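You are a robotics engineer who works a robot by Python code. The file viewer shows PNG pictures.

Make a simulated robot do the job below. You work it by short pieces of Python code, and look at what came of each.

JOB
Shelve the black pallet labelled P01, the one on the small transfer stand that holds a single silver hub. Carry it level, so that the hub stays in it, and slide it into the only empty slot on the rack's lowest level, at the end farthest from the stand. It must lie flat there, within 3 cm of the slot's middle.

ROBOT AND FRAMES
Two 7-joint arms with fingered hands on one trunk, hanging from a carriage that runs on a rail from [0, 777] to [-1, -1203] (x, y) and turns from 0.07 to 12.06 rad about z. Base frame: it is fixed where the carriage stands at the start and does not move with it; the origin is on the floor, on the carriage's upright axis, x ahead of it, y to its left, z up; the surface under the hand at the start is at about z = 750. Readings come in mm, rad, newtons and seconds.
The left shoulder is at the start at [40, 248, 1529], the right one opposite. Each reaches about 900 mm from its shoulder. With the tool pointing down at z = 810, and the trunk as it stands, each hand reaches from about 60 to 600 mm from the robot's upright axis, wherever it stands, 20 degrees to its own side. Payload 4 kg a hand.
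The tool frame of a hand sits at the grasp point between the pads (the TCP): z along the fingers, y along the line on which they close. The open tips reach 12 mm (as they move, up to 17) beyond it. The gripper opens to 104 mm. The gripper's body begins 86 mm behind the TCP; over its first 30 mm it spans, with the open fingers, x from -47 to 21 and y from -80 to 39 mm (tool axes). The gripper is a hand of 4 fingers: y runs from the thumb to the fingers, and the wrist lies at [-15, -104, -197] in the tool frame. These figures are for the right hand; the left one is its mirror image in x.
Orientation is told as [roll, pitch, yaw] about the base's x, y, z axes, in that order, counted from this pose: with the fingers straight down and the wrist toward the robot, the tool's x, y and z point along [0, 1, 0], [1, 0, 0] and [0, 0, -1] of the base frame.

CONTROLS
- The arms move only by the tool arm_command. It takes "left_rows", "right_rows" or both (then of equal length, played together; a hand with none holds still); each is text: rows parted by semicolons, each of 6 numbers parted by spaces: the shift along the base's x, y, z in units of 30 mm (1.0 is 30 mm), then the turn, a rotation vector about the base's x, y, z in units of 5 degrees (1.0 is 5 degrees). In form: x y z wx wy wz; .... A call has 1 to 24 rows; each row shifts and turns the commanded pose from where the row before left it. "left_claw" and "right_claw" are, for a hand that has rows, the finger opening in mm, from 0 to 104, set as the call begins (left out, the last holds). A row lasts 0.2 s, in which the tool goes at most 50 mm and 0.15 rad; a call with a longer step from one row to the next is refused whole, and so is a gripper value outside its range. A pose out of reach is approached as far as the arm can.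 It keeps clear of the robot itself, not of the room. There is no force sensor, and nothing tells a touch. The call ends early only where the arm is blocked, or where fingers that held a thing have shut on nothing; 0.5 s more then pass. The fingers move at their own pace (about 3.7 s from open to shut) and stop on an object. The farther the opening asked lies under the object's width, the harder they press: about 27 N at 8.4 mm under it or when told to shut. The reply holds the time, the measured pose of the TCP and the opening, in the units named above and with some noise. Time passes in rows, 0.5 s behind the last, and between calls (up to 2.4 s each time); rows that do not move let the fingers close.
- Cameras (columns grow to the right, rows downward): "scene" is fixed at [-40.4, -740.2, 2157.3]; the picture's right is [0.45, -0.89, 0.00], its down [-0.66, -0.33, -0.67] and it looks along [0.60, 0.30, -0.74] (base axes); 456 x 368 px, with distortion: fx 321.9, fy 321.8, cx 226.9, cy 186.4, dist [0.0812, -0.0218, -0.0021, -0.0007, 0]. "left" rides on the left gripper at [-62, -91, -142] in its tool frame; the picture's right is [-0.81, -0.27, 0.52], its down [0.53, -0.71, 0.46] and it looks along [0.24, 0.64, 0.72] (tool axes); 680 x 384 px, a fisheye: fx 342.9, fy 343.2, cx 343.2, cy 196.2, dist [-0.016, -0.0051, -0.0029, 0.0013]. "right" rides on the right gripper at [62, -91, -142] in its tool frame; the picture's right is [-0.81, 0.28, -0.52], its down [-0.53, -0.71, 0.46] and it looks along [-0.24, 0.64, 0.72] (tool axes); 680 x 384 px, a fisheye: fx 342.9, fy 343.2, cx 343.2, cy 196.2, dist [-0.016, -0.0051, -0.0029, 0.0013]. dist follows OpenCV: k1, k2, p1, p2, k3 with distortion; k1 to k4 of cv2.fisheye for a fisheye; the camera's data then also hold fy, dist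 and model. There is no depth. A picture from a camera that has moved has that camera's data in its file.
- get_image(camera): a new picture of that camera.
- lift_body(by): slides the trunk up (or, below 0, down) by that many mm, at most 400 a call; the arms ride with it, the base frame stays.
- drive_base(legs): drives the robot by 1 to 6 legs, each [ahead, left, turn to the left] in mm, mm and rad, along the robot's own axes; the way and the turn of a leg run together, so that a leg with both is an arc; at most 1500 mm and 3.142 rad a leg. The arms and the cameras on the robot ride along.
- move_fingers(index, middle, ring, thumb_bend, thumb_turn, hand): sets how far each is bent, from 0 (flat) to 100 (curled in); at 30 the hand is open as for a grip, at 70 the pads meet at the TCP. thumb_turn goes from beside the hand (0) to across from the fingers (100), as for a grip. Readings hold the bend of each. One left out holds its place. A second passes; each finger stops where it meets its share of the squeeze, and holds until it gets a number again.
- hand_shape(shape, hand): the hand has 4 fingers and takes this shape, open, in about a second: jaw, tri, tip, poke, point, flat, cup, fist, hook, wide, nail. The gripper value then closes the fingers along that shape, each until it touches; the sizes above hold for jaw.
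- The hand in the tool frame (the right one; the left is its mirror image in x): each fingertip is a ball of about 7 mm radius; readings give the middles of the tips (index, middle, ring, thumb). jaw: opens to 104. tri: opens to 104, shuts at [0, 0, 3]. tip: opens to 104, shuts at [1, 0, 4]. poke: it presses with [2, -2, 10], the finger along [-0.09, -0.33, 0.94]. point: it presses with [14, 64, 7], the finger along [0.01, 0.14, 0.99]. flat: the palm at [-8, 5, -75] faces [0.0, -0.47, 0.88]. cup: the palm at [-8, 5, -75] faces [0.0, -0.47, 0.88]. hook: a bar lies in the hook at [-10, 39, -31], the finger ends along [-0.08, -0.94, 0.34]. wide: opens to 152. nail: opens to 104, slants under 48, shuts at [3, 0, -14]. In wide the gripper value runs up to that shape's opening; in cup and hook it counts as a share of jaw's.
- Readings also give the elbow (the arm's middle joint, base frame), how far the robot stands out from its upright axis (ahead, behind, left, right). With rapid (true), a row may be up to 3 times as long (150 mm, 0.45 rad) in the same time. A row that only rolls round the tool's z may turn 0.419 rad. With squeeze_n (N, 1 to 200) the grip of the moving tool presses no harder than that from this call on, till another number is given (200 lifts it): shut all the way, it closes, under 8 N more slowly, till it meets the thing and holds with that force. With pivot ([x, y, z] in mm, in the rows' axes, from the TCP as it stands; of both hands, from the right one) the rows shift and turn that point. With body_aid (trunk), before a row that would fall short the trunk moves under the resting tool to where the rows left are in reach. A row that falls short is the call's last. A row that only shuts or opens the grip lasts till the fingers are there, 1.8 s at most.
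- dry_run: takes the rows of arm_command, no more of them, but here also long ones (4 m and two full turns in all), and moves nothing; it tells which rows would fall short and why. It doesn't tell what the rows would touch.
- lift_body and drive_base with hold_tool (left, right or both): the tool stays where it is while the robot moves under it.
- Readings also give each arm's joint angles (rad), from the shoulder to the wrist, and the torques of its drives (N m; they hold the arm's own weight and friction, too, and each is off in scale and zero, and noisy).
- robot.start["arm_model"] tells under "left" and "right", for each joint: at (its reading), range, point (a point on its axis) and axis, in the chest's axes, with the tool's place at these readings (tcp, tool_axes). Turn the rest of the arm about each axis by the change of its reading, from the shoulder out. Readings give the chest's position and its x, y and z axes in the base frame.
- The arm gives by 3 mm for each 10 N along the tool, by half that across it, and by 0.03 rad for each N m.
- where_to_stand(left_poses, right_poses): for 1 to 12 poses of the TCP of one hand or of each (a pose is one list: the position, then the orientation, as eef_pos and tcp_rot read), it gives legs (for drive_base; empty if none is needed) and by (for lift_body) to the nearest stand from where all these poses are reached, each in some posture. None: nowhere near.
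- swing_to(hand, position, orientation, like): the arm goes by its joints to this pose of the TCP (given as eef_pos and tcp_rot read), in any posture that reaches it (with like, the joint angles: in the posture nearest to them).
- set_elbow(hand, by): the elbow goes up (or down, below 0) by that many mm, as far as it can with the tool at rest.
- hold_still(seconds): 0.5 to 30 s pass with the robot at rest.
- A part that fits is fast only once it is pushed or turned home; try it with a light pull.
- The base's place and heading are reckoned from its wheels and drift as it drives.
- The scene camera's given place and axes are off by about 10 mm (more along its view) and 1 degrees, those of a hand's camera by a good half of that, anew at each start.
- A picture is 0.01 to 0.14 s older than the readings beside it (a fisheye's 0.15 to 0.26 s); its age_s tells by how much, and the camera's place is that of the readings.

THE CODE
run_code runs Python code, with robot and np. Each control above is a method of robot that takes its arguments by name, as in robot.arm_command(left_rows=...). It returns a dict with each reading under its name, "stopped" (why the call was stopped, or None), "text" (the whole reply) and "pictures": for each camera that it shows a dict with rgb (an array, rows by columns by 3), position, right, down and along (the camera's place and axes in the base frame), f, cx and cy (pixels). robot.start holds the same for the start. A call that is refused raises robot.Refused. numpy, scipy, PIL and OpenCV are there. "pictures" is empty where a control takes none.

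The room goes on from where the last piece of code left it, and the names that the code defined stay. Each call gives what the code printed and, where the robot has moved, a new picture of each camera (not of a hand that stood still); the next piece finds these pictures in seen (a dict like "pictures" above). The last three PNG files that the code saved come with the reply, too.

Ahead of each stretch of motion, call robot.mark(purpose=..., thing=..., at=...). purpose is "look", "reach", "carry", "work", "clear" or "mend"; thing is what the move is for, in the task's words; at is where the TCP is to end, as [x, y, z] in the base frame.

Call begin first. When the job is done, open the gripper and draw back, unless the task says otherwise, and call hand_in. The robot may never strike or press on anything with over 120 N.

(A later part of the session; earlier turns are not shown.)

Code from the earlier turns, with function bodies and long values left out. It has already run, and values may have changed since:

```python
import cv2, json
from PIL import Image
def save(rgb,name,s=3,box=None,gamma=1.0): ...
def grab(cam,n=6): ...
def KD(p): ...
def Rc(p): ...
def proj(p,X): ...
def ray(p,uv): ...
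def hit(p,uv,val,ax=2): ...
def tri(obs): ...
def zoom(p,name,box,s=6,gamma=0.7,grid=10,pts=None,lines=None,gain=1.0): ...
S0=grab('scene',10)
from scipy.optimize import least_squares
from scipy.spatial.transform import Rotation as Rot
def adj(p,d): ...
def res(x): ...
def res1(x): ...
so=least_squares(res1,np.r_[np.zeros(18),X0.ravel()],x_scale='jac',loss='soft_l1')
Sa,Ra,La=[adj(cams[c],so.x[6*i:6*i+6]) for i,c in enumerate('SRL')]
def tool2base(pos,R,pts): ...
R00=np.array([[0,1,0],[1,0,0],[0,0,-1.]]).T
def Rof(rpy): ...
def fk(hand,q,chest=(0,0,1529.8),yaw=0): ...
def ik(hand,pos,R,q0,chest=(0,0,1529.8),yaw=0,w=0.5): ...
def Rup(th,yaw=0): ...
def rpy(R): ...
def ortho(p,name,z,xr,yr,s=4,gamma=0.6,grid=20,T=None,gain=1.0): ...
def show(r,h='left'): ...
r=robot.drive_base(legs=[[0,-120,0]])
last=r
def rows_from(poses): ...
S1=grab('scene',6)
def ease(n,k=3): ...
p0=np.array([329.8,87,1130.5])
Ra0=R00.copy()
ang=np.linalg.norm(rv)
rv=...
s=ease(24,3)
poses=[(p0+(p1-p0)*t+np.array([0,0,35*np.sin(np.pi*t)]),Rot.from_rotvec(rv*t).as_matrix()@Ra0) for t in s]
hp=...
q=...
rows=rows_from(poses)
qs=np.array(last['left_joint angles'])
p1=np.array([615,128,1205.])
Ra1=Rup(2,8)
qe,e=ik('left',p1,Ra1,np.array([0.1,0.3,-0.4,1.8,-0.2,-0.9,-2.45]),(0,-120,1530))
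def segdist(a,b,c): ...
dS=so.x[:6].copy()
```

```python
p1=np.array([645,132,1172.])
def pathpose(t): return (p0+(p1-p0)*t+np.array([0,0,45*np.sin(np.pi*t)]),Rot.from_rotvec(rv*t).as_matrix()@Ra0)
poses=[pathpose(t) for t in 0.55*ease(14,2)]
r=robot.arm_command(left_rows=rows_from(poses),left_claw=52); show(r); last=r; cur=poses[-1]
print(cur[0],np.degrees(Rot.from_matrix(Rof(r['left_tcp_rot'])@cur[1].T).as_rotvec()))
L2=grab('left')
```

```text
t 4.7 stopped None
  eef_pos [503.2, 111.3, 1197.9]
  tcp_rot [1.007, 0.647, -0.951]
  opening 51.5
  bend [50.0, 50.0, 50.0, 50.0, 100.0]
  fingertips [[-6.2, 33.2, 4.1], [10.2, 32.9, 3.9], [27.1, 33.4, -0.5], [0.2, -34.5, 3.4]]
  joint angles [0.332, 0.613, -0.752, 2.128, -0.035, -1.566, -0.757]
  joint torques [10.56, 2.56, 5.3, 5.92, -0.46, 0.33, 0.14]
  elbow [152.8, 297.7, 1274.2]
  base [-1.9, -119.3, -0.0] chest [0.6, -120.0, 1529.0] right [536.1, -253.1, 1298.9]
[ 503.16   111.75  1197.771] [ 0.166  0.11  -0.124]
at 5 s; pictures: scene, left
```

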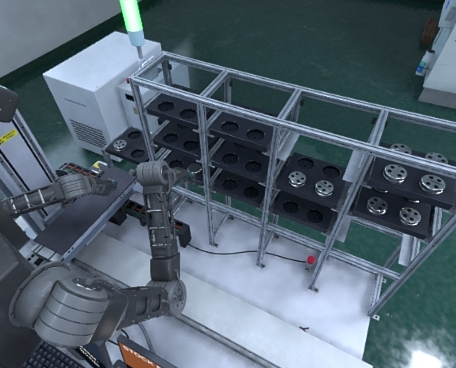

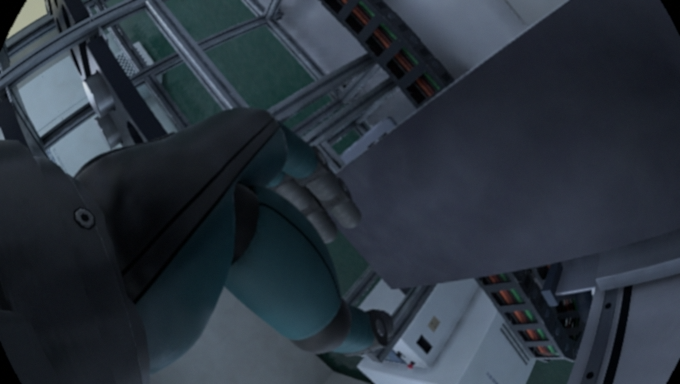

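```python
qs=np.array(last['left_joint angles'])
p1=np.array([635,131,1182.]); Ra1=Rup(2,8)
qe,e=ik('left',p1,Ra1,np.array([0.15,0.3,-0.3,1.8,-0.2,-0.9,-2.55]),(0,-120,1529)); print(qe,e)
hp2=np.array([[x,y,z] for x in(-24,47) for y,z in[(45,11),(56,-30),(-45,11),(41,-75),(39,-116),(-80,-116)]]+[[-62,-91,-142]])
mz=[]
for t in np.linspace(0,1,11):
    p,R,pts=fk('left',qs+(qe-qs)*t,(0,-120,1529)); H=tool2base(p,R,hp2); mz.append(H[:,2].min())
    print(p.round(),pts[3].round(),pts[5].round(),'minz',H[:,2].min().round(),'maxy',H[:,1].max().round(),'mast',segdist(pts[3][:2],pts[5][:2],np.array([290,263])).round())
if min(mz)>1115:
    r=robot.swing_to(hand='left',position=p1.tolist(),orientation=rpy(Ra1).tolist(),like=qe.tolist()); show(r); last=r; cur=(p1,Ra1)
    print(np.degrees(Rot.from_matrix(Rof(r['left_tcp_rot'])@cur[1].T).as_rotvec()))
    L3=grab('left',8);R3=grab('right');S3=grab('scene')
    zoom(L3,'a.png',(0,0,680,384),s=2,grid=20,gamma=0.55)
    zoom(R3,'b.png',(0,0,200,160),s=6,grid=10,gamma=0.55)
```

```text
[ 0.132  0.267 -0.315  1.788 -0.193 -0.988 -2.543] 0.00012158480063337292
[ 503.  112. 1198.] [ 152.  298. 1274.] [ 367.   30. 1355.] minz 1150.0 maxy 152.0 mast 86.0
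[ 522.  112. 1201.] [ 149.  289. 1267.] [ 377.   33. 1352.] minz 1151.0 maxy 154.0 mast 88.0
[ 539.  112. 1203.] [ 146.  280. 1261.] [ 387.   37. 1348.] minz 1152.0 maxy 156.0 mast 90.0
[ 556.  112. 1204.] [ 143.  271. 1254.] [ 396.   42. 1343.] minz 1153.0 maxy 158.0 mast 93.0
[ 572.  114. 1205.] [ 139.  262. 1249.] [ 404.   47. 1337.] minz 1152.0 maxy 159.0 mast 96.0
[ 586.  116. 1205.] [ 135.  252. 1243.] [ 412.   53. 1330.] minz 1149.0 maxy 160.0 mast 99.0
[ 599.  118. 1203.] [ 131.  243. 1238.] [ 420.   59. 1322.] minz 1145.0 maxy 160.0 mast 103.0
[ 611.  121. 1200.] [ 126.  233. 1233.] [ 426.   66. 1313.] minz 1141.0 maxy 160.0 mast 106.0
[ 621.  124. 1196.] [ 121.  224. 1228.] [ 431.   73. 1303.] minz 1136.0 maxy 159.0 mast 109.0
[ 629.  127. 1190.] [ 116.  214. 1224.] [ 435.   81. 1292.] minz 1131.0 maxy 166.0 mast 112.0
[ 635.  131. 1182.] [ 111.  205. 1220.] [ 438.   88. 1279.] minz 1125.0 maxy 172.0 mast 115.0
t 7.6 stopped stopped (left hand): the arm was blocked; the commanded pose is now the measured one
  eef_pos [589.3, 125.2, 1205.9]
  tcp_rot [1.31, 1.051, -1.225]
  opening 51.5
  bend [50.0, 50.0, 50.0, 50.0, 100.0]
  fingertips [[-6.2, 33.2, 4.1], [10.2, 32.9, 3.9], [27.1, 33.4, -0.5], [0.2, -34.5, 3.4]]
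  joint angles [0.288, 0.531, -0.609, 1.955, -0.091, -1.285, -1.546]
  joint torques [11.35, 2.24, 4.61, 6.08, -0.62, 0.47, 0.14]
  elbow [145.1, 273.5, 1259.5]
  base [-1.9, -119.3, -0.0] chest [0.2, -122.0, 1528.5] right [535.2, -251.5, 1300.4]
[-30.577  -1.531  25.62 ]
at 8 s; pictures: scene, left, a.png, b.png
```

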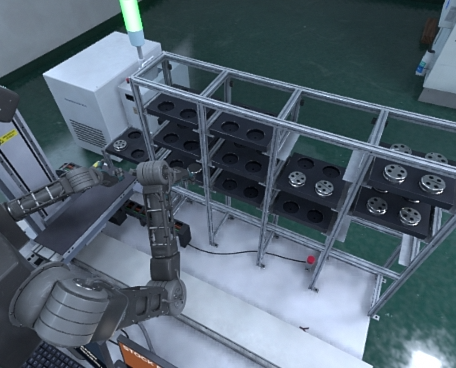

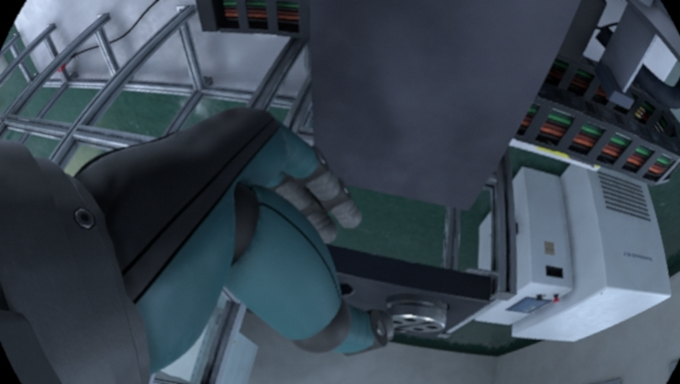

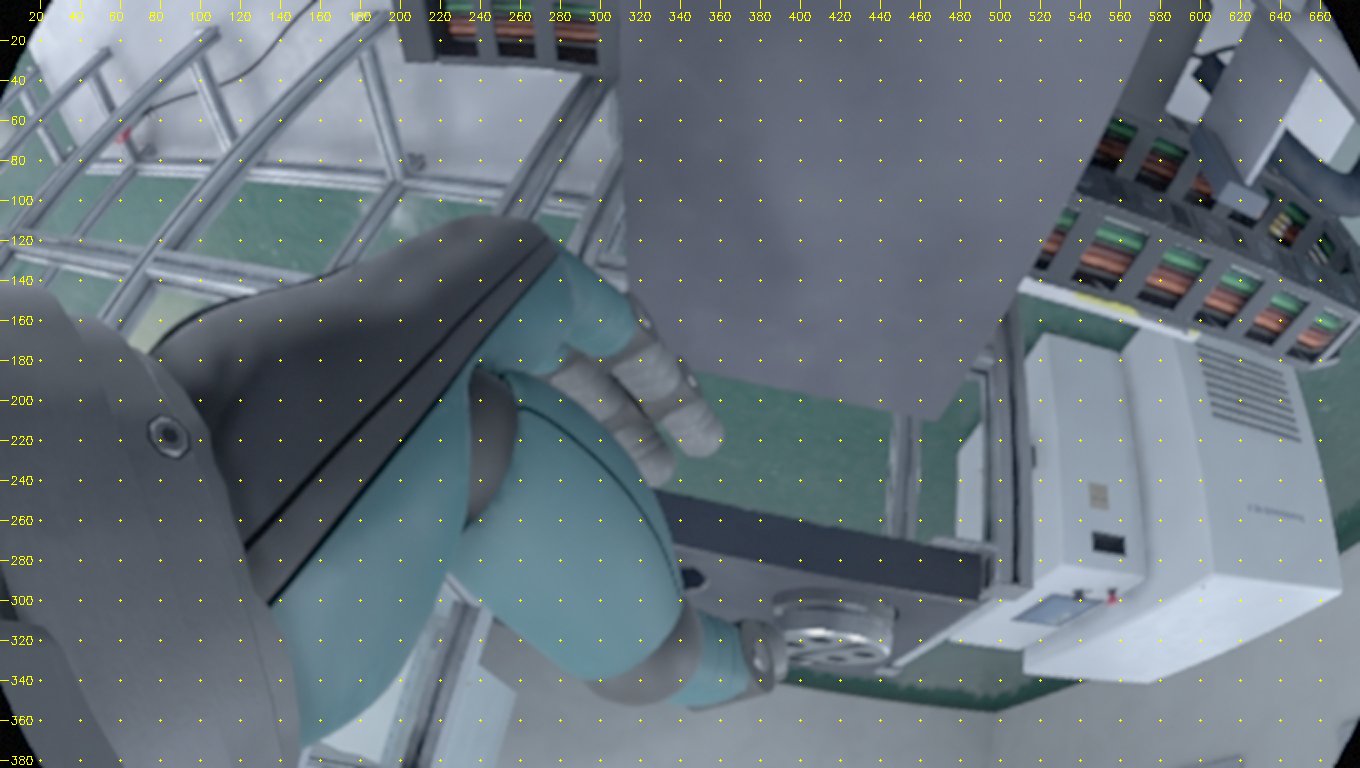

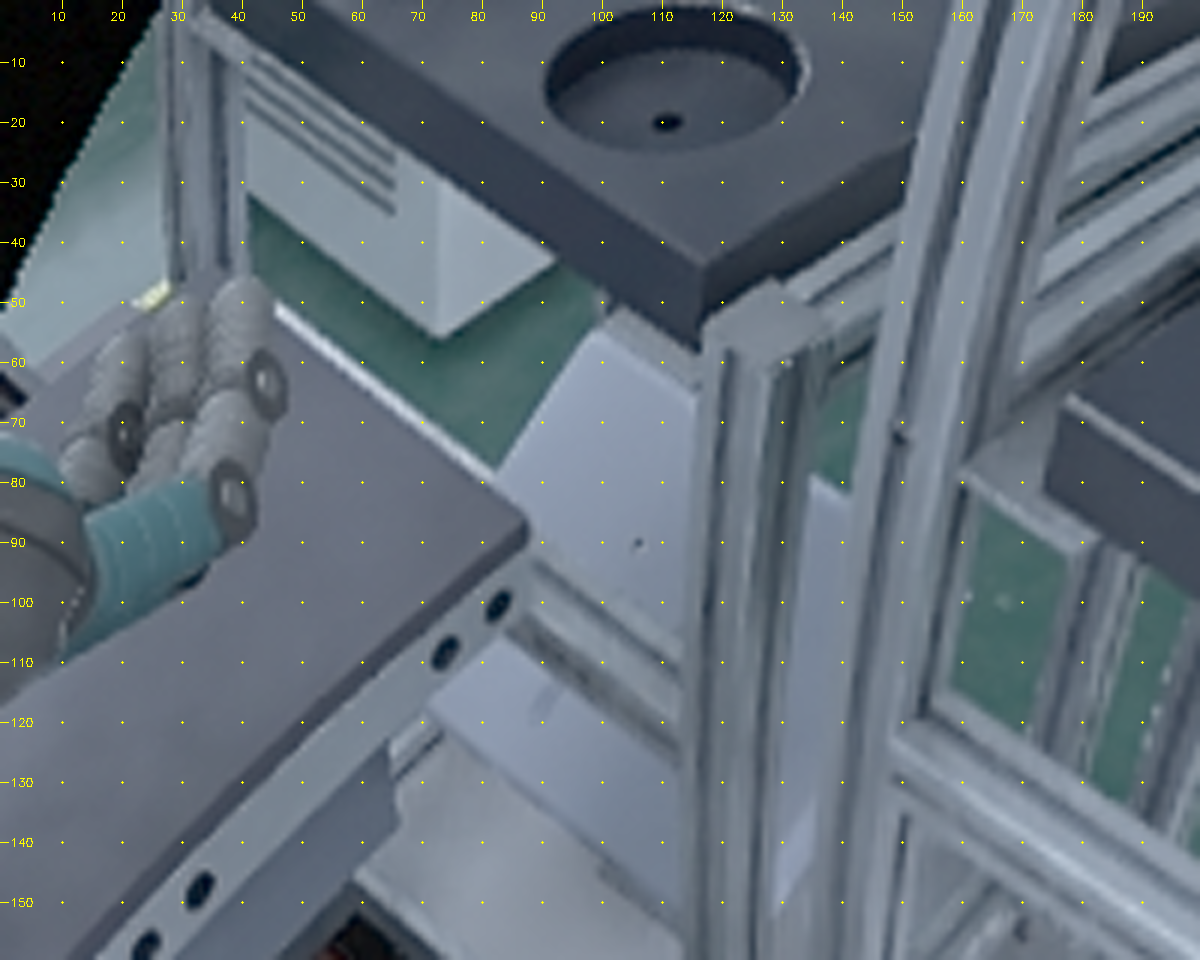

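```python
print(last['text'])
qn=np.array(last['left_joint angles']); p,R,pts=fk('left',qn,(0,-120,1529)); print(p,pts.round())
print((qn-qs)/(qe-qs))
print(proj(Sa,pts).round())
zoom(adj(S3,dS),'a.png',(0,140,150,290),s=7,pts=pts[3:],gamma=0.65)
zoom(adj(S0,dS),'b.png',(0,170,90,270),s=10,gamma=0.65)
zoom(L2,'c.png',(340,100,680,384),s=4,grid=20,gamma=0.55)
```

```text
t: 7.6
left_eef_pos: [589.3, 125.2, 1205.9]
left_tcp_rot: [1.31, 1.051, -1.225]
left_opening: 51.5
left_shape: jaw
left_bend: [50.0, 50.0, 50.0, 50.0, 100.0]
left_fingertips: [[-6.2, 33.2, 4.1], [10.2, 32.9, 3.9], [27.1, 33.4, -0.5], [0.2, -34.5, 3.4]]
left_joint angles: [0.288, 0.531, -0.609, 1.955, -0.091, -1.285, -1.546]
left_joint torques: [11.35, 2.24, 4.61, 6.08, -0.62, 0.47, 0.14]
left_elbow: [145.1, 273.5, 1259.5]
right_eef_pos: [535.2, -251.5, 1300.4]
right_tcp_rot: [-0.001, 0.0, 0.0]
right_opening: 103.7
right_shape: jaw
right_bend: [30.0, 30.0, 30.0, 30.0, 97.0]
right_fingertips: [[5.3, 58.4, 3.5], [-10.5, 59.0, 4.8], [-28.0, 59.3, -0.7], [0.1, -59.3, 2.0]]
right_joint angles: [0.487, 0.159, -0.386, 2.042, 0.087, -1.834, 0.429]
right_joint torques: [13.12, -0.26, 1.48, 5.89, -0.54, 0.8, -0.04]
right_elbow: [216.7, -407.6, 1254.9]
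trunk travel left (down, up): [-651.0, 112.0]
robot x, y, heading: [-1.9, -119.3, -0.0]
stands out: [620.0, 94.0, 475.0, 353.0]
chest position: [0.2, -122.0, 1528.5]
chest axes: [[1.0, 0.0, -0.0001], [0.0, 1.0, -0.0002], [0.0001, 0.0002, 1.0]]
stopped (left hand): the arm was blocked; the commanded pose is now the measured one
[ 588.007  127.102 1206.773] [[  40.   56. 1529.]
 [  40.  128. 1529.]
 [  64.  177. 1449.]
 [ 146.  277. 1259.]
 [ 243.  213. 1266.]
 [ 414.   59. 1330.]
 [ 456.   67. 1295.]]
[0.22  0.237 0.327 0.509 0.353 0.487 0.442]
[[-75. 225.]
 [-95. 213.]
 [-74. 219.]
 [-26. 223.]
 [ 14. 208.]
 [ 80. 178.]
 [ 90. 176.]]
at 8 s; pictures: a.png, b.png, c.png
```

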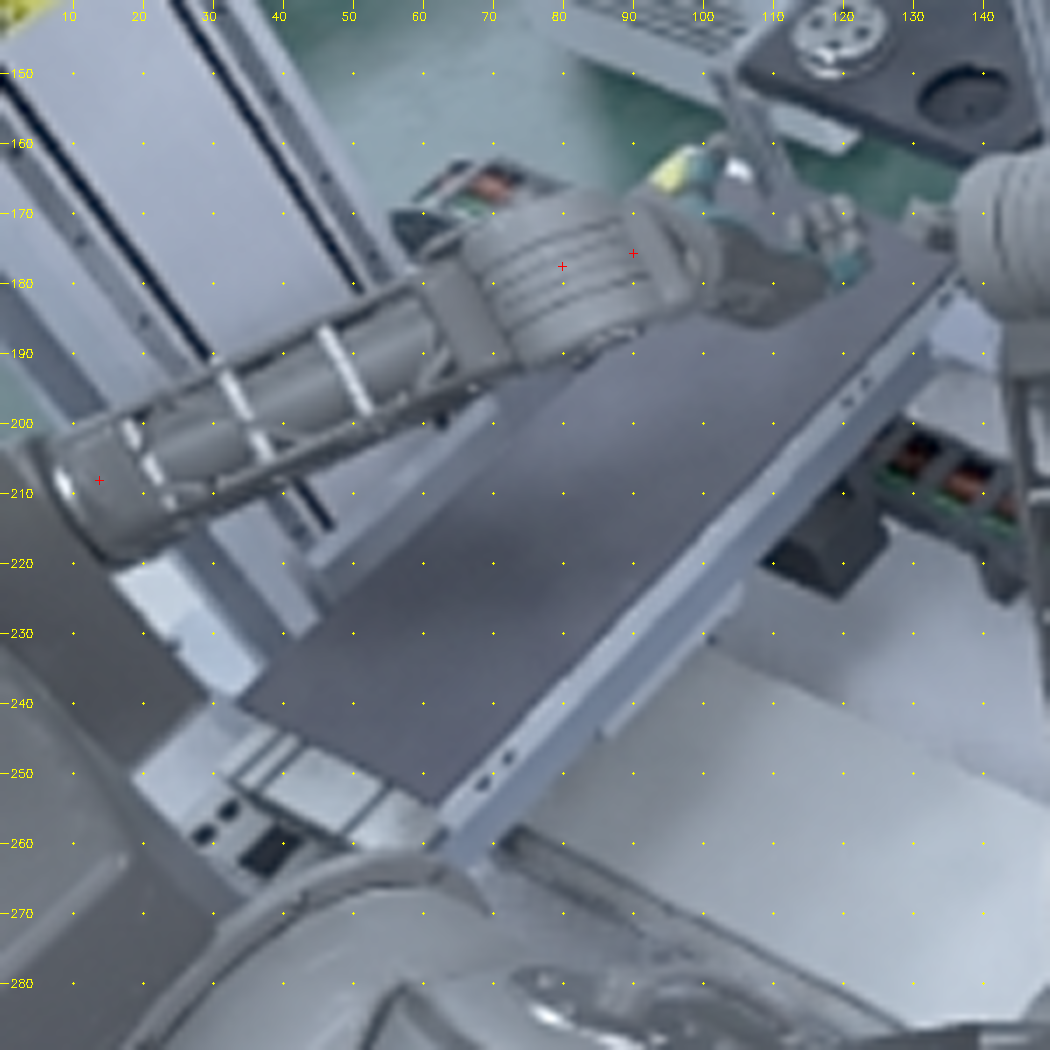

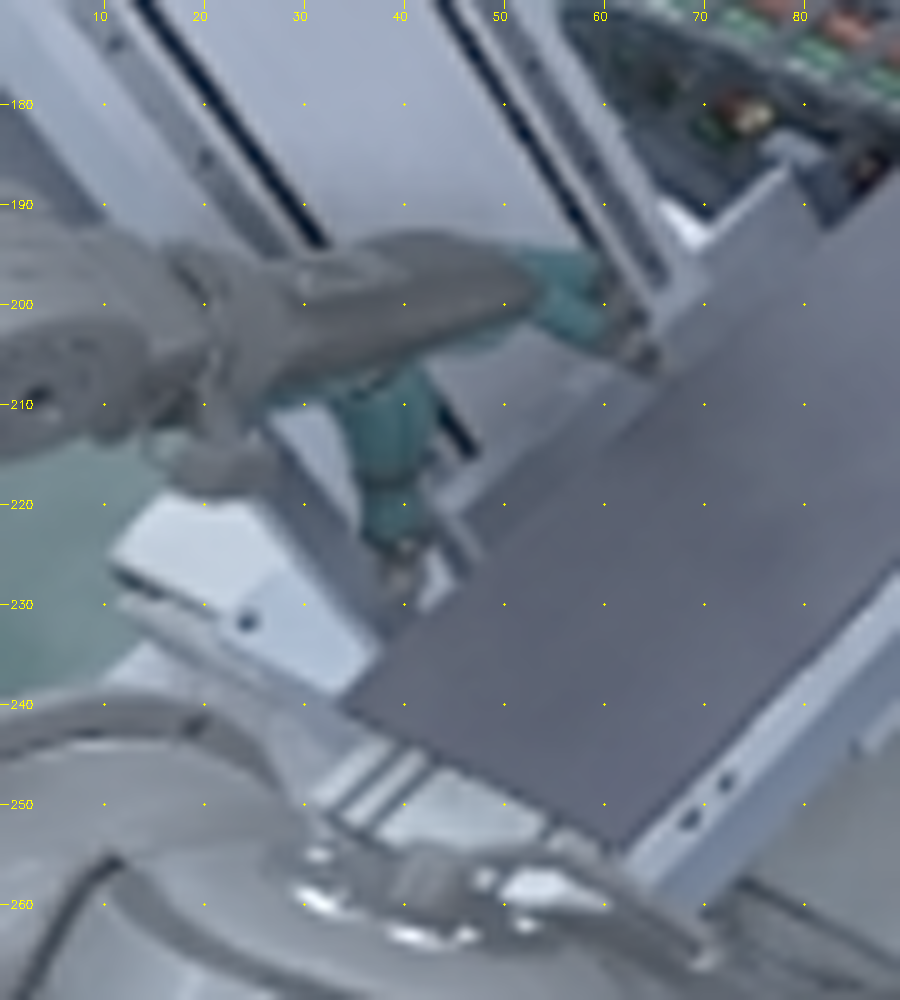

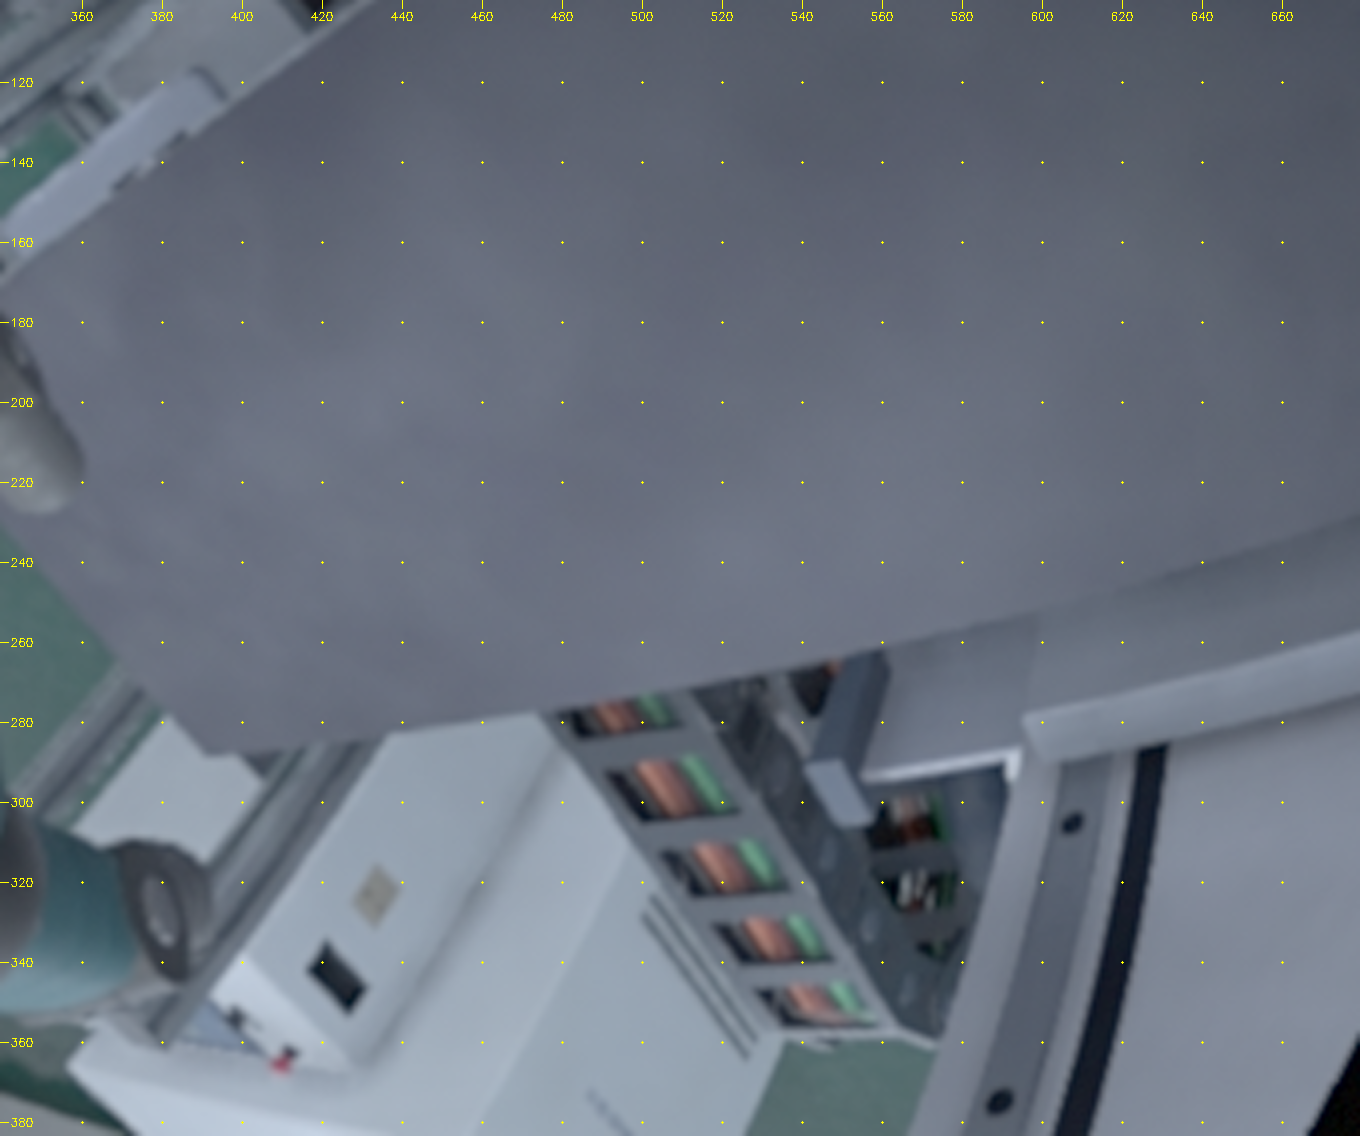

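```python
for t in np.arange(0.38,0.58,0.02):
    qq=qs+(qn-qs)/t; p,R,pts=fk('left',qq,(0,-120,1529))
    print(round(t,2),(p-p1).round(1),np.degrees(Rot.from_matrix(R@Ra1.T).as_rotvec()).round(1),qq.round(2))
for y in (268,272,280): print('mast near edge',hit(Sa,(0,178),y,1).round(),hit(Sa,(41,230),y,1).round())
for nm,qq in (('start',qs),('now',qn)):
    p,R,pts=fk('left',qq,(0,-120,1529)); c=np.array([285,270.])
    cam=tool2base(p,R,[-62,-91,-142])
    print(nm,pts[3:6].round().tolist(),segdist(pts[3][:2],pts[4][:2],c),segdist(pts[4][:2],pts[5][:2],c),'cam-forearm',segdist(pts[4],pts[5],cam))
for t in np.linspace(0,1,11):
    p,R,pts=fk('left',qs+(qe-qs)*t,(0,-120,1529)); cam=tool2base(p,R,[-62,-91,-142])
    print(round(t,1),segdist(pts[4][:2],pts[5][:2],c).round(),segdist(pts[4],pts[5],cam).round(),np.degrees(np.linalg.norm(Rot.from_matrix(R@Rof(last['left_tcp_rot']).T).as_rotvec())).round(1))
d=np.abs(S3['rgb']-S1['rgb']).mean(2); Image.fromarray(cv2.resize(np.clip(d*6,0,255).astype(np.uint8),None,fx=2,fy=2)).save('a.png')
pc=np.array(last['left_eef_pos']); Rcur=Rof(last['left_tcp_rot'])
def line(a,b,n,k=2,lift=0):
    rv=Rot.from_matrix(b[1]@a[1].T).as_rotvec()
    return [(np.array(a[0])+(np.array(b[0])-a[0])*t+np.array([0,0,lift*np.sin(np.pi*t)]),Rot.from_rotvec(rv*t).as_matrix()@a[1]) for t in ease(n,k)]
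print(robot.dry_run(left_rows=rows_from(line((pc,Rcur),(p1,Ra1),8)))['text'])
```

```text
0.38 [38.2 17.6  9.9] [ 21.2  -3.2 -13.4] [ 0.22  0.4  -0.38  1.67 -0.18 -0.83 -2.83]
0.4 [34.3 15.9 13.6] [ 16.6  -3.1 -10.6] [ 0.22  0.41 -0.39  1.7  -0.18 -0.86 -2.73]
0.42 [30.4 14.4 16.5] [12.6 -3.  -8. ] [ 0.23  0.42 -0.41  1.72 -0.17 -0.9  -2.64]
0.44 [26.4 13.1 18.8] [ 8.9 -2.9 -5.6] [ 0.23  0.43 -0.43  1.73 -0.16 -0.93 -2.55]
0.46 [22.5 11.8 20.6] [ 5.6 -2.8 -3.4] [ 0.24  0.43 -0.44  1.75 -0.16 -0.96 -2.47]
0.48 [18.6 10.7 22. ] [ 2.7 -2.7 -1.4] [ 0.24  0.44 -0.45  1.77 -0.15 -0.98 -2.4 ]
0.5 [14.8  9.6 23.1] [-0.1 -2.6  0.6] [ 0.24  0.45 -0.47  1.78 -0.15 -1.   -2.33]
0.52 [11.1  8.7 23.9] [-2.6 -2.5  2.4] [ 0.25  0.46 -0.48  1.8  -0.14 -1.03 -2.27]
0.54 [ 7.5  7.8 24.6] [-4.8 -2.4  4. ] [ 0.25  0.46 -0.49  1.81 -0.14 -1.05 -2.22]
0.56 [ 4.   6.9 25.1] [-6.9 -2.3  5.6] [ 0.25  0.47 -0.5   1.82 -0.13 -1.06 -2.17]
mast near edge [ 286.  268. 1348.] [ 286.  268. 1042.]
mast near edge [ 287.  272. 1345.] [ 287.  272. 1037.]
mast near edge [ 290.  280. 1339.] [ 289.  280. 1029.]
start [[152.0, 298.0, 1274.0], [234.0, 216.0, 1285.0], [367.0, 30.0, 1355.0]] 74.00150880064577 74.02282966329766 cam-forearm 66.2672037102291
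now [[146.0, 277.0, 1259.0], [243.0, 213.0, 1266.0], [414.0, 59.0, 1330.0]] 70.24582959722751 70.24582959722751 cam-forearm 74.83423384168911
0.0 74.0 66.0 38.5
0.1 77.0 63.0 30.7
0.2 80.0 63.0 23.0
0.3 84.0 66.0 15.2
0.4 88.0 71.0 7.5
0.5 92.0 77.0 1.6
0.6 96.0 84.0 8.4
0.7 101.0 89.0 16.2
0.8 106.0 93.0 24.0
0.9 110.0 96.0 31.9
1.0 115.0 96.0 39.9
every row is in reach
left fingertips at the last pose, as now bent (base frame): [[638.0, 138.0, 1149.0], [640.0, 121.0, 1149.0], [638.0, 105.0, 1148.0], [635.0, 131.0, 1216.0]]
at 8 s; pictures: scene, a.png
```

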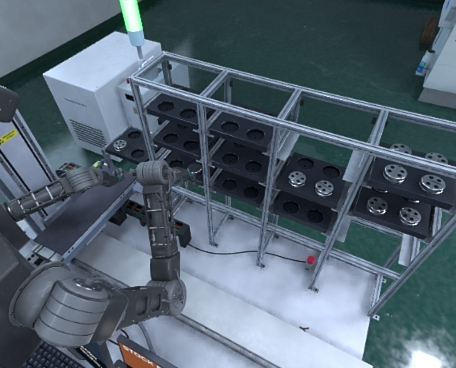

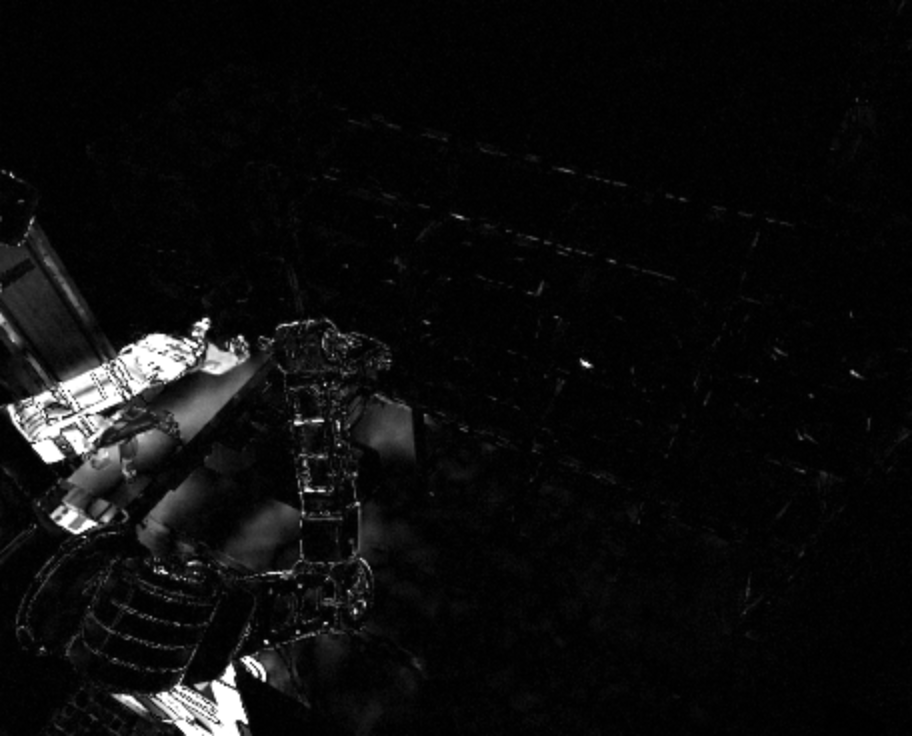

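```python
def elbow_to(q,dz,ch):
    p,R,pts=fk('left',q,ch); z=pts[3][2]+dz
    def f(x):
        t,T,pp=fk('left',x,ch); return np.r_[t-p,300*Rot.from_matrix(T@R.T).as_rotvec(),0.2*(pp[3][2]-z)]
    return least_squares(f,q).x
ch=(0,-120,1529)
def sim(q,poses,ch,every=3):
    for i,(p,R) in enumerate(poses):
        q,e=ik('left',p,R,q,ch); pts=fk('left',q,ch)[2]
        if i%every==0 or i==len(poses)-1: print('  ',p.round(),q.round(2),round(e,1),pts[3].round(),'mast',min(segdist(pts[3][:2],pts[4][:2],c),segdist(pts[4][:2],pts[5][:2],c)).round())
    return q
for dz in (-25,-35,-40):
    q=elbow_to(qn,dz,ch); print(dz)
    sim(q,line((pc,Rcur),(p1,Ra1),6)+line((p1,Ra1),(np.array([748,147,1160]),Rup(8,8)),6)[1:],ch,6)
zoom(S1,'a.png',(0,230,200,368),s=5,grid=0); zoom(S3,'b.png',(0,230,200,368),s=5,grid=0)
```

```text
-25
   [ 589.  125. 1206.] [ 0.2   0.38 -0.47  1.95 -0.16 -1.26 -1.71] 0.0 [ 127.  237. 1234.] mast 103.0
   [ 635.  131. 1182.] [ 0.32  0.59 -0.67  1.79 -0.1  -1.04 -2.14] 0.0 [ 152.  294. 1271.] mast 46.0
   [ 748.  147. 1160.] [ 0.55  0.41 -0.69  1.26 -0.2  -0.72 -2.13] 0.0 [ 220.  239. 1281.] mast 48.0
-35
   [ 589.  125. 1206.] [ 0.16  0.31 -0.4   1.95 -0.2  -1.25 -1.79] 0.0 [ 117.  214. 1224.] mast 120.0
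   [ 635.  131. 1182.] [ 0.27  0.54 -0.59  1.79 -0.12 -1.03 -2.22] 0.0 [ 143.  280. 1259.] mast 58.0
   [ 748.  147. 1160.] [ 0.52  0.37 -0.62  1.26 -0.21 -0.71 -2.2 ] 0.0 [ 215.  229. 1273.] mast 58.0
-40
   [ 589.  125. 1206.] [ 0.14  0.26 -0.37  1.95 -0.22 -1.24 -1.84] 0.0 [ 112.  200. 1219.] mast 131.0
   [ 635.  131. 1182.] [ 0.25  0.5  -0.55  1.79 -0.13 -1.03 -2.26] 0.0 [ 137.  270. 1252.] mast 66.0
   [ 748.  147. 1160.] [ 0.5   0.35 -0.57  1.26 -0.22 -0.7  -2.24] 0.0 [ 212.  223. 1269.] mast 64.0
at 8 s; pictures: a.png, b.png
```

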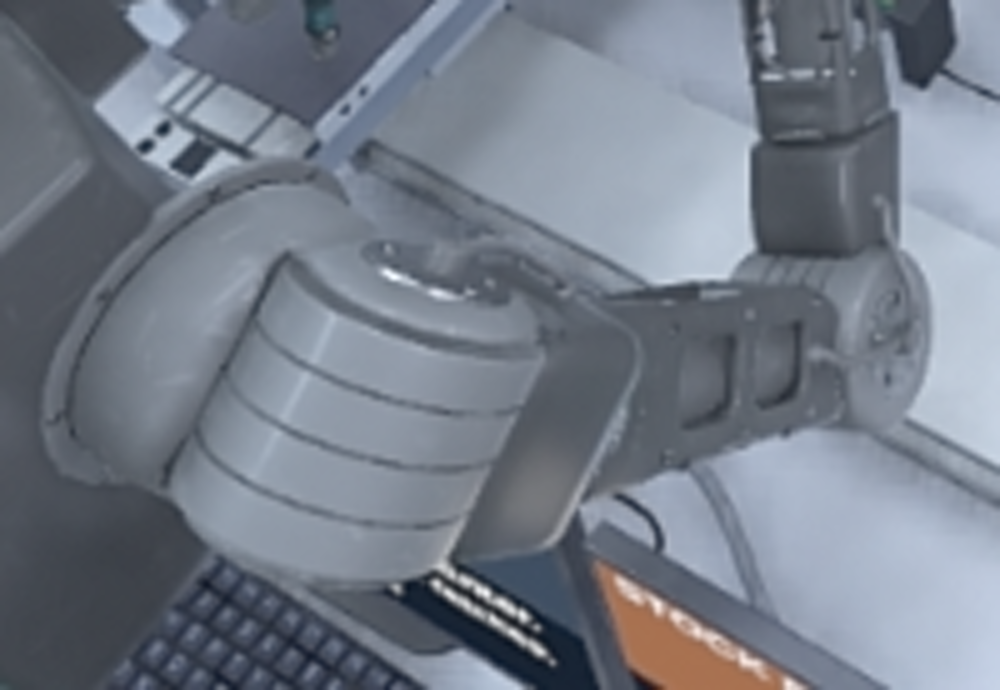

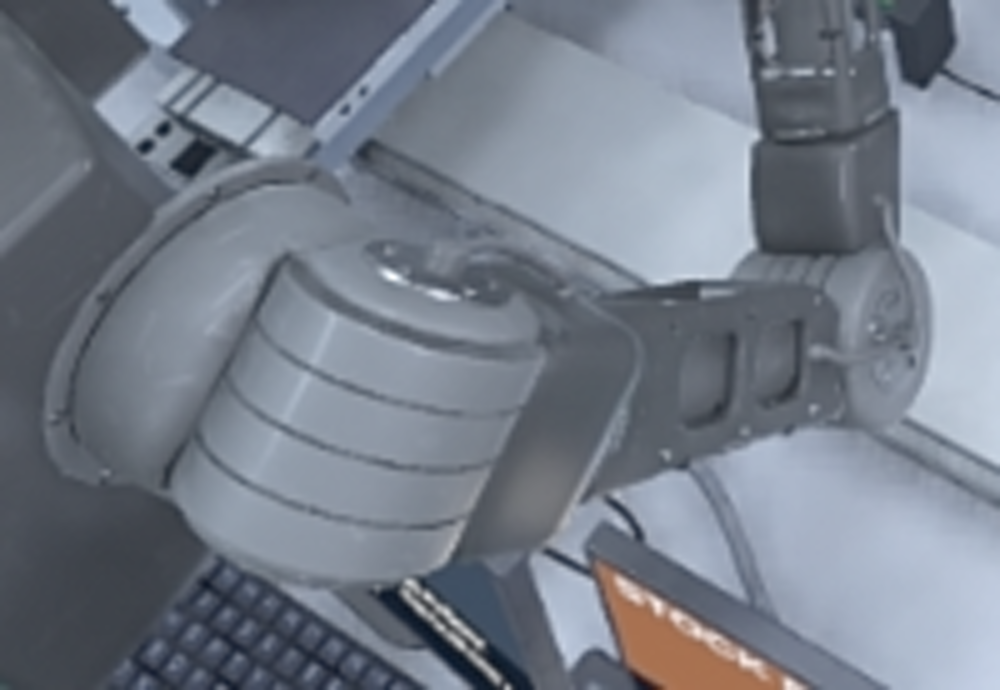

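```python
import os
print(os.listdir('.'))
S4=grab('scene',8)
for nm,p in (('a.png',S0),('b.png',S1),('c.png',S4)): zoom(p,nm,(0,225,170,368),s=7,grid=10,gamma=0.6)
```

```text
['now.json', '.link', 'r.png', '.new', 'a.png', '.mark', 'c.png', 's.png', '.shown', 'printed.txt', 'pics', 'b.png']
at 8 s; pictures: a.png, b.png, c.png
```

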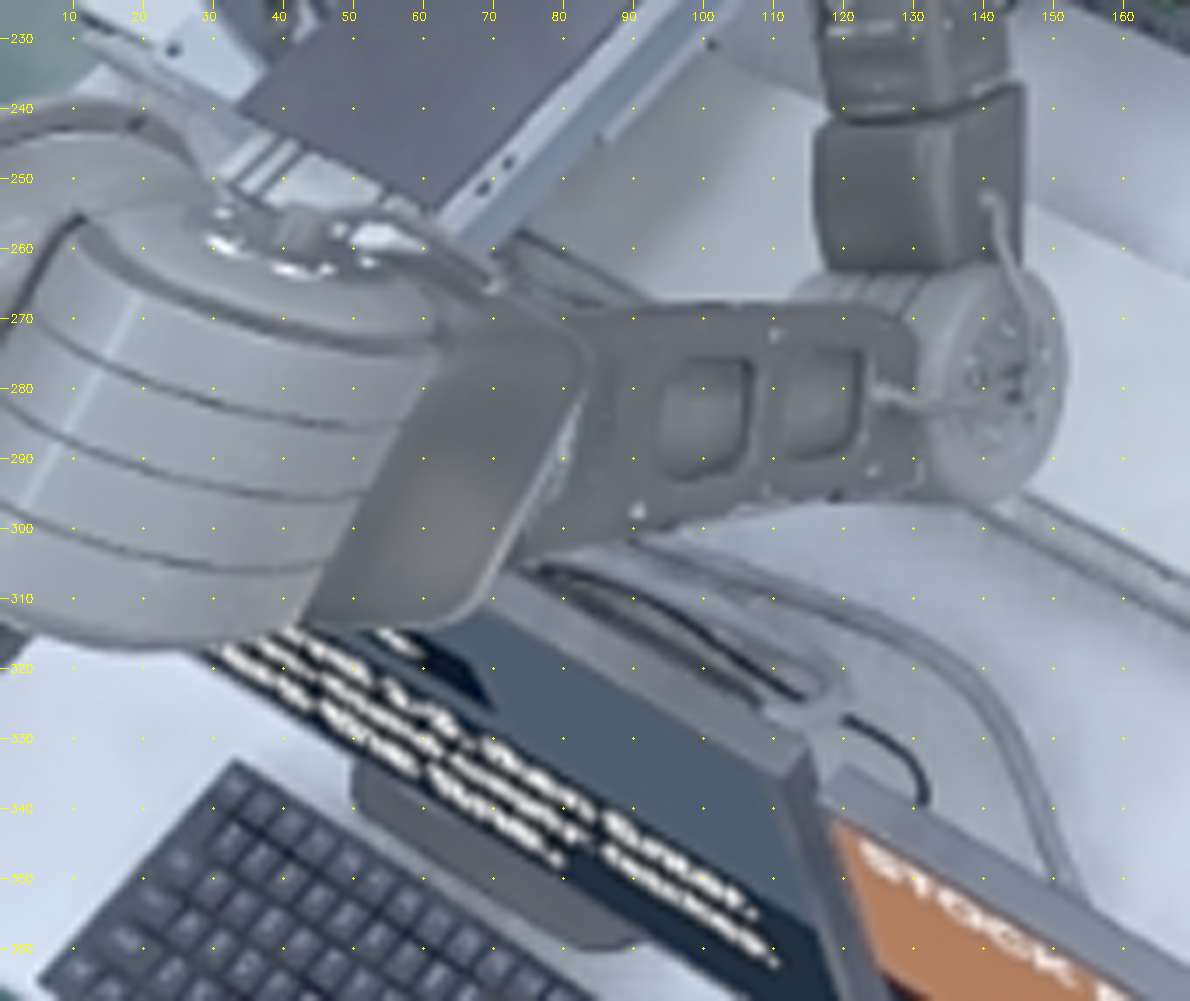

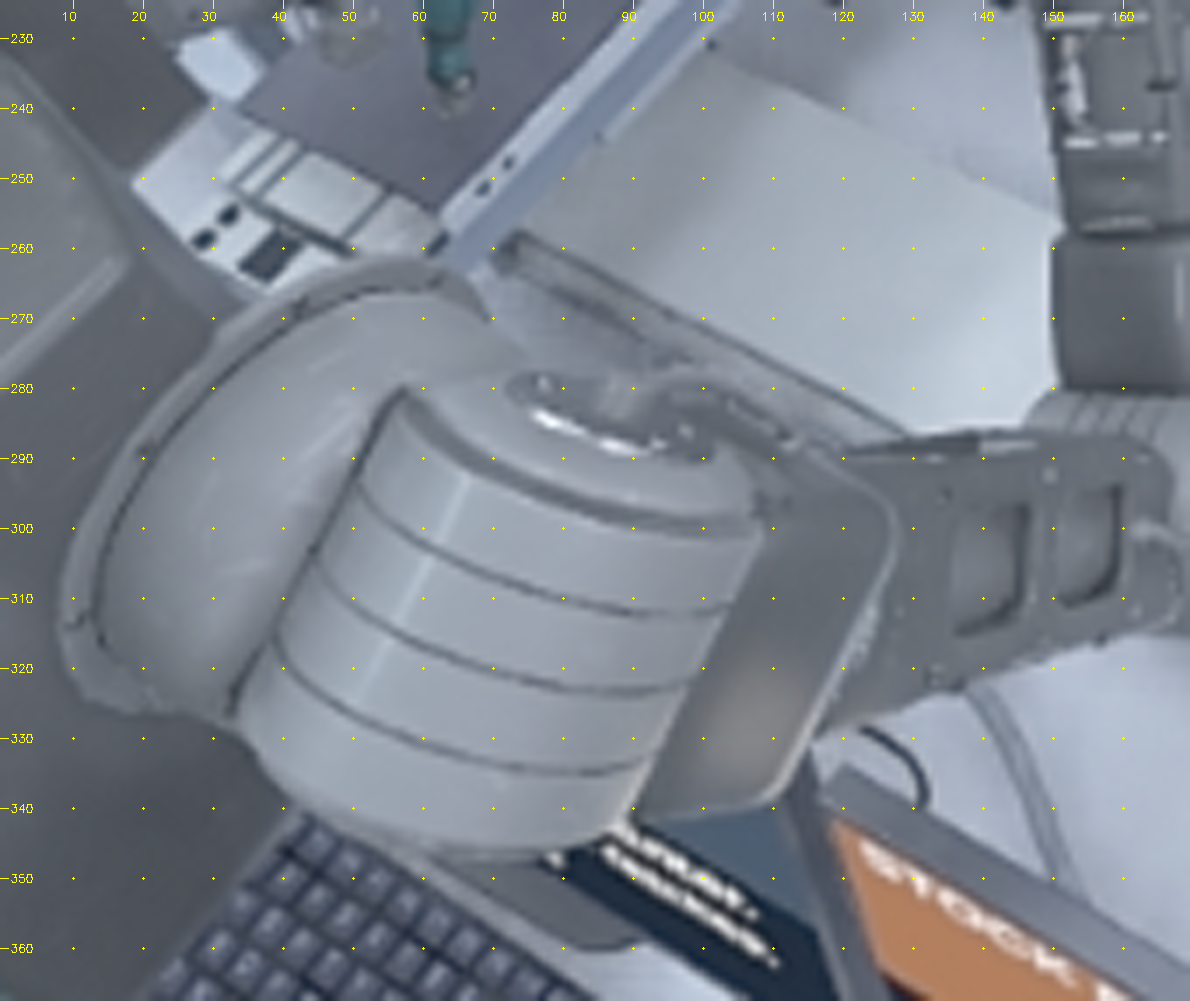

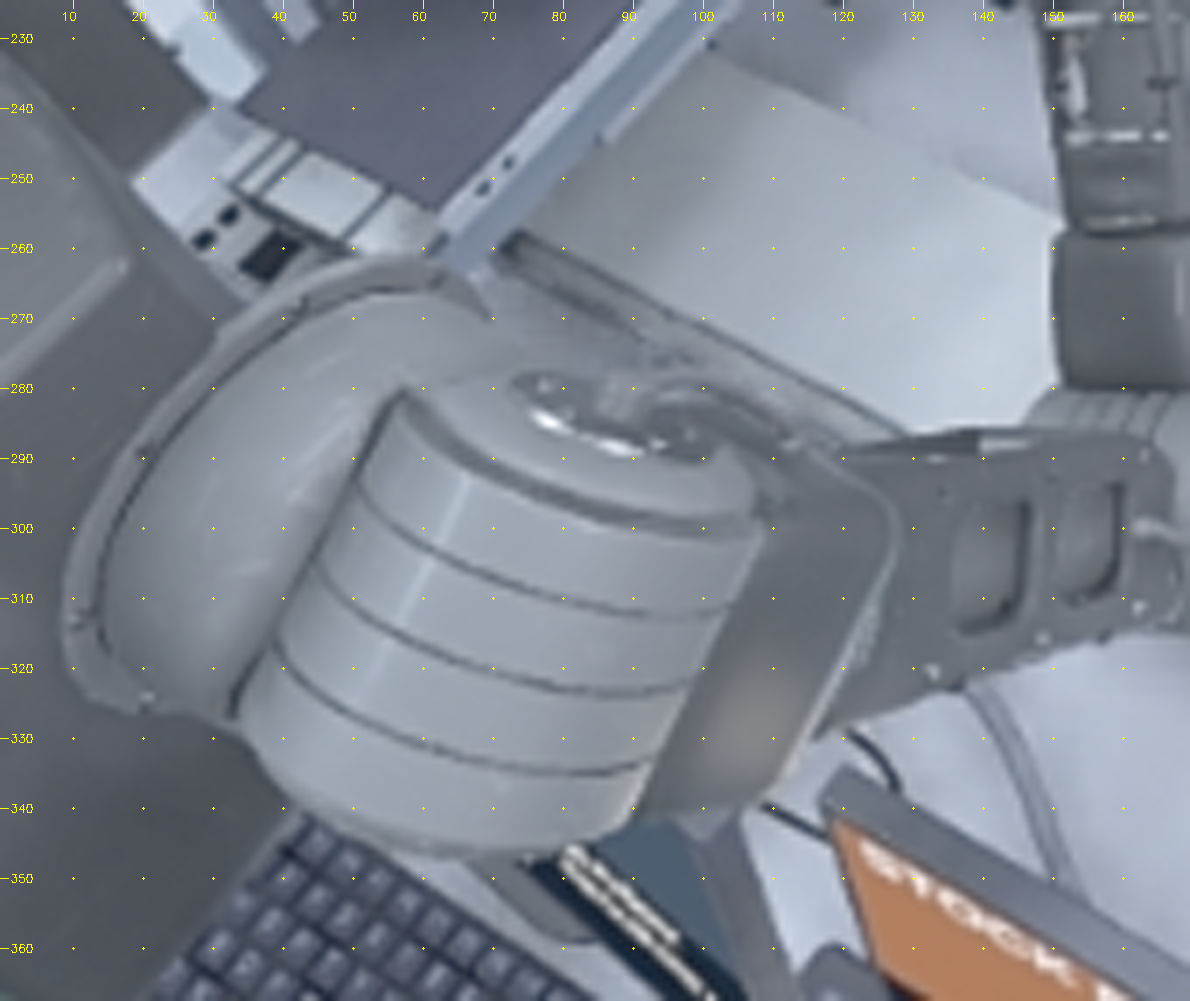

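```python
fs=sorted(os.listdir('pics')); print(len(fs)); print([f for f in fs if 'scene' in f])
```

```text
192
['000_scene.json', '000_scene.png', '001_scene.json', '001_scene.png', '002_scene.json', '002_scene.png', '003_scene.json', '003_scene.png', '004_scene.json', '004_scene.png', '005_scene.json', '005_scene.png', '006_scene.json', '006_scene.png', '007_scene.json', '007_scene.png', '008_scene.json', '008_scene.png', '009_scene.json', '009_scene.png', '010_scene.json', '010_scene.png', '011_scene.json', '011_scene.png', '024_scene.json', '024_scene.png', '026_scene.json', '026_scene.png', '027_scene.json', '027_scene.png', '028_scene.json', '028_scene.png', '029_scene.json', '029_scene.png', '030_scene.json', '030_scene.png', '031_scene.json', '031_scene.png', '044_scene.json', '044_scene.png', '046_scene.json', '046_scene.png', '054_scene.json', '054_scene.png', '070_scene.json', '070_scene.png', '071_scene.json', '071_scene.png', '072_scene.json', '072_scene.png', '073_scene.json', '073_scene.png', '074_scene.json', '074_scene.png', '075_scene.json', '075_scene.png', '076_scene.json', '076_scene.png', '078_scene.json', '078_scene.png', '079_scene.json', '079_scene.png', '080_scene.json', '080_scene.png', '081_scene.json', '081_scene.png', '082_scene.json', '082_scene.png', '083_scene.json', '083_scene.png', '084_scene.json', '084_scene.png', '085_scene.json', '085_scene.png', '086_scene.json', '086_scene.png']
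at 8 s; pictures: none, as the robot has not moved
```

```python
ims=[]
for n in ('044','046','054','086'):
    a=np.array(Image.open(f'pics/{n}_scene.png').convert('RGB'))[315:368,40:160]
    a=(255*(a/255.)**0.6).astype(np.uint8); a=cv2.resize(a,None,fx=6,fy=6,interpolation=cv2.INTER_CUBIC); cv2.putText(a,n,(5,20),0,0.7,(255,255,0),2); ims.append(a)
Image.fromarray(np.vstack([np.hstack(ims[:2]),np.hstack(ims[2:])])).save('a.png')
ortho(Sa,'b.png',762,(-140,200),(-330,200),s=2,grid=40)
ortho(adj(S4,dS),'c.png',762,(-140,200),(-330,200),s=2,grid=40)
```

```text
at 8 s; pictures: a.png, b.png, c.png
```

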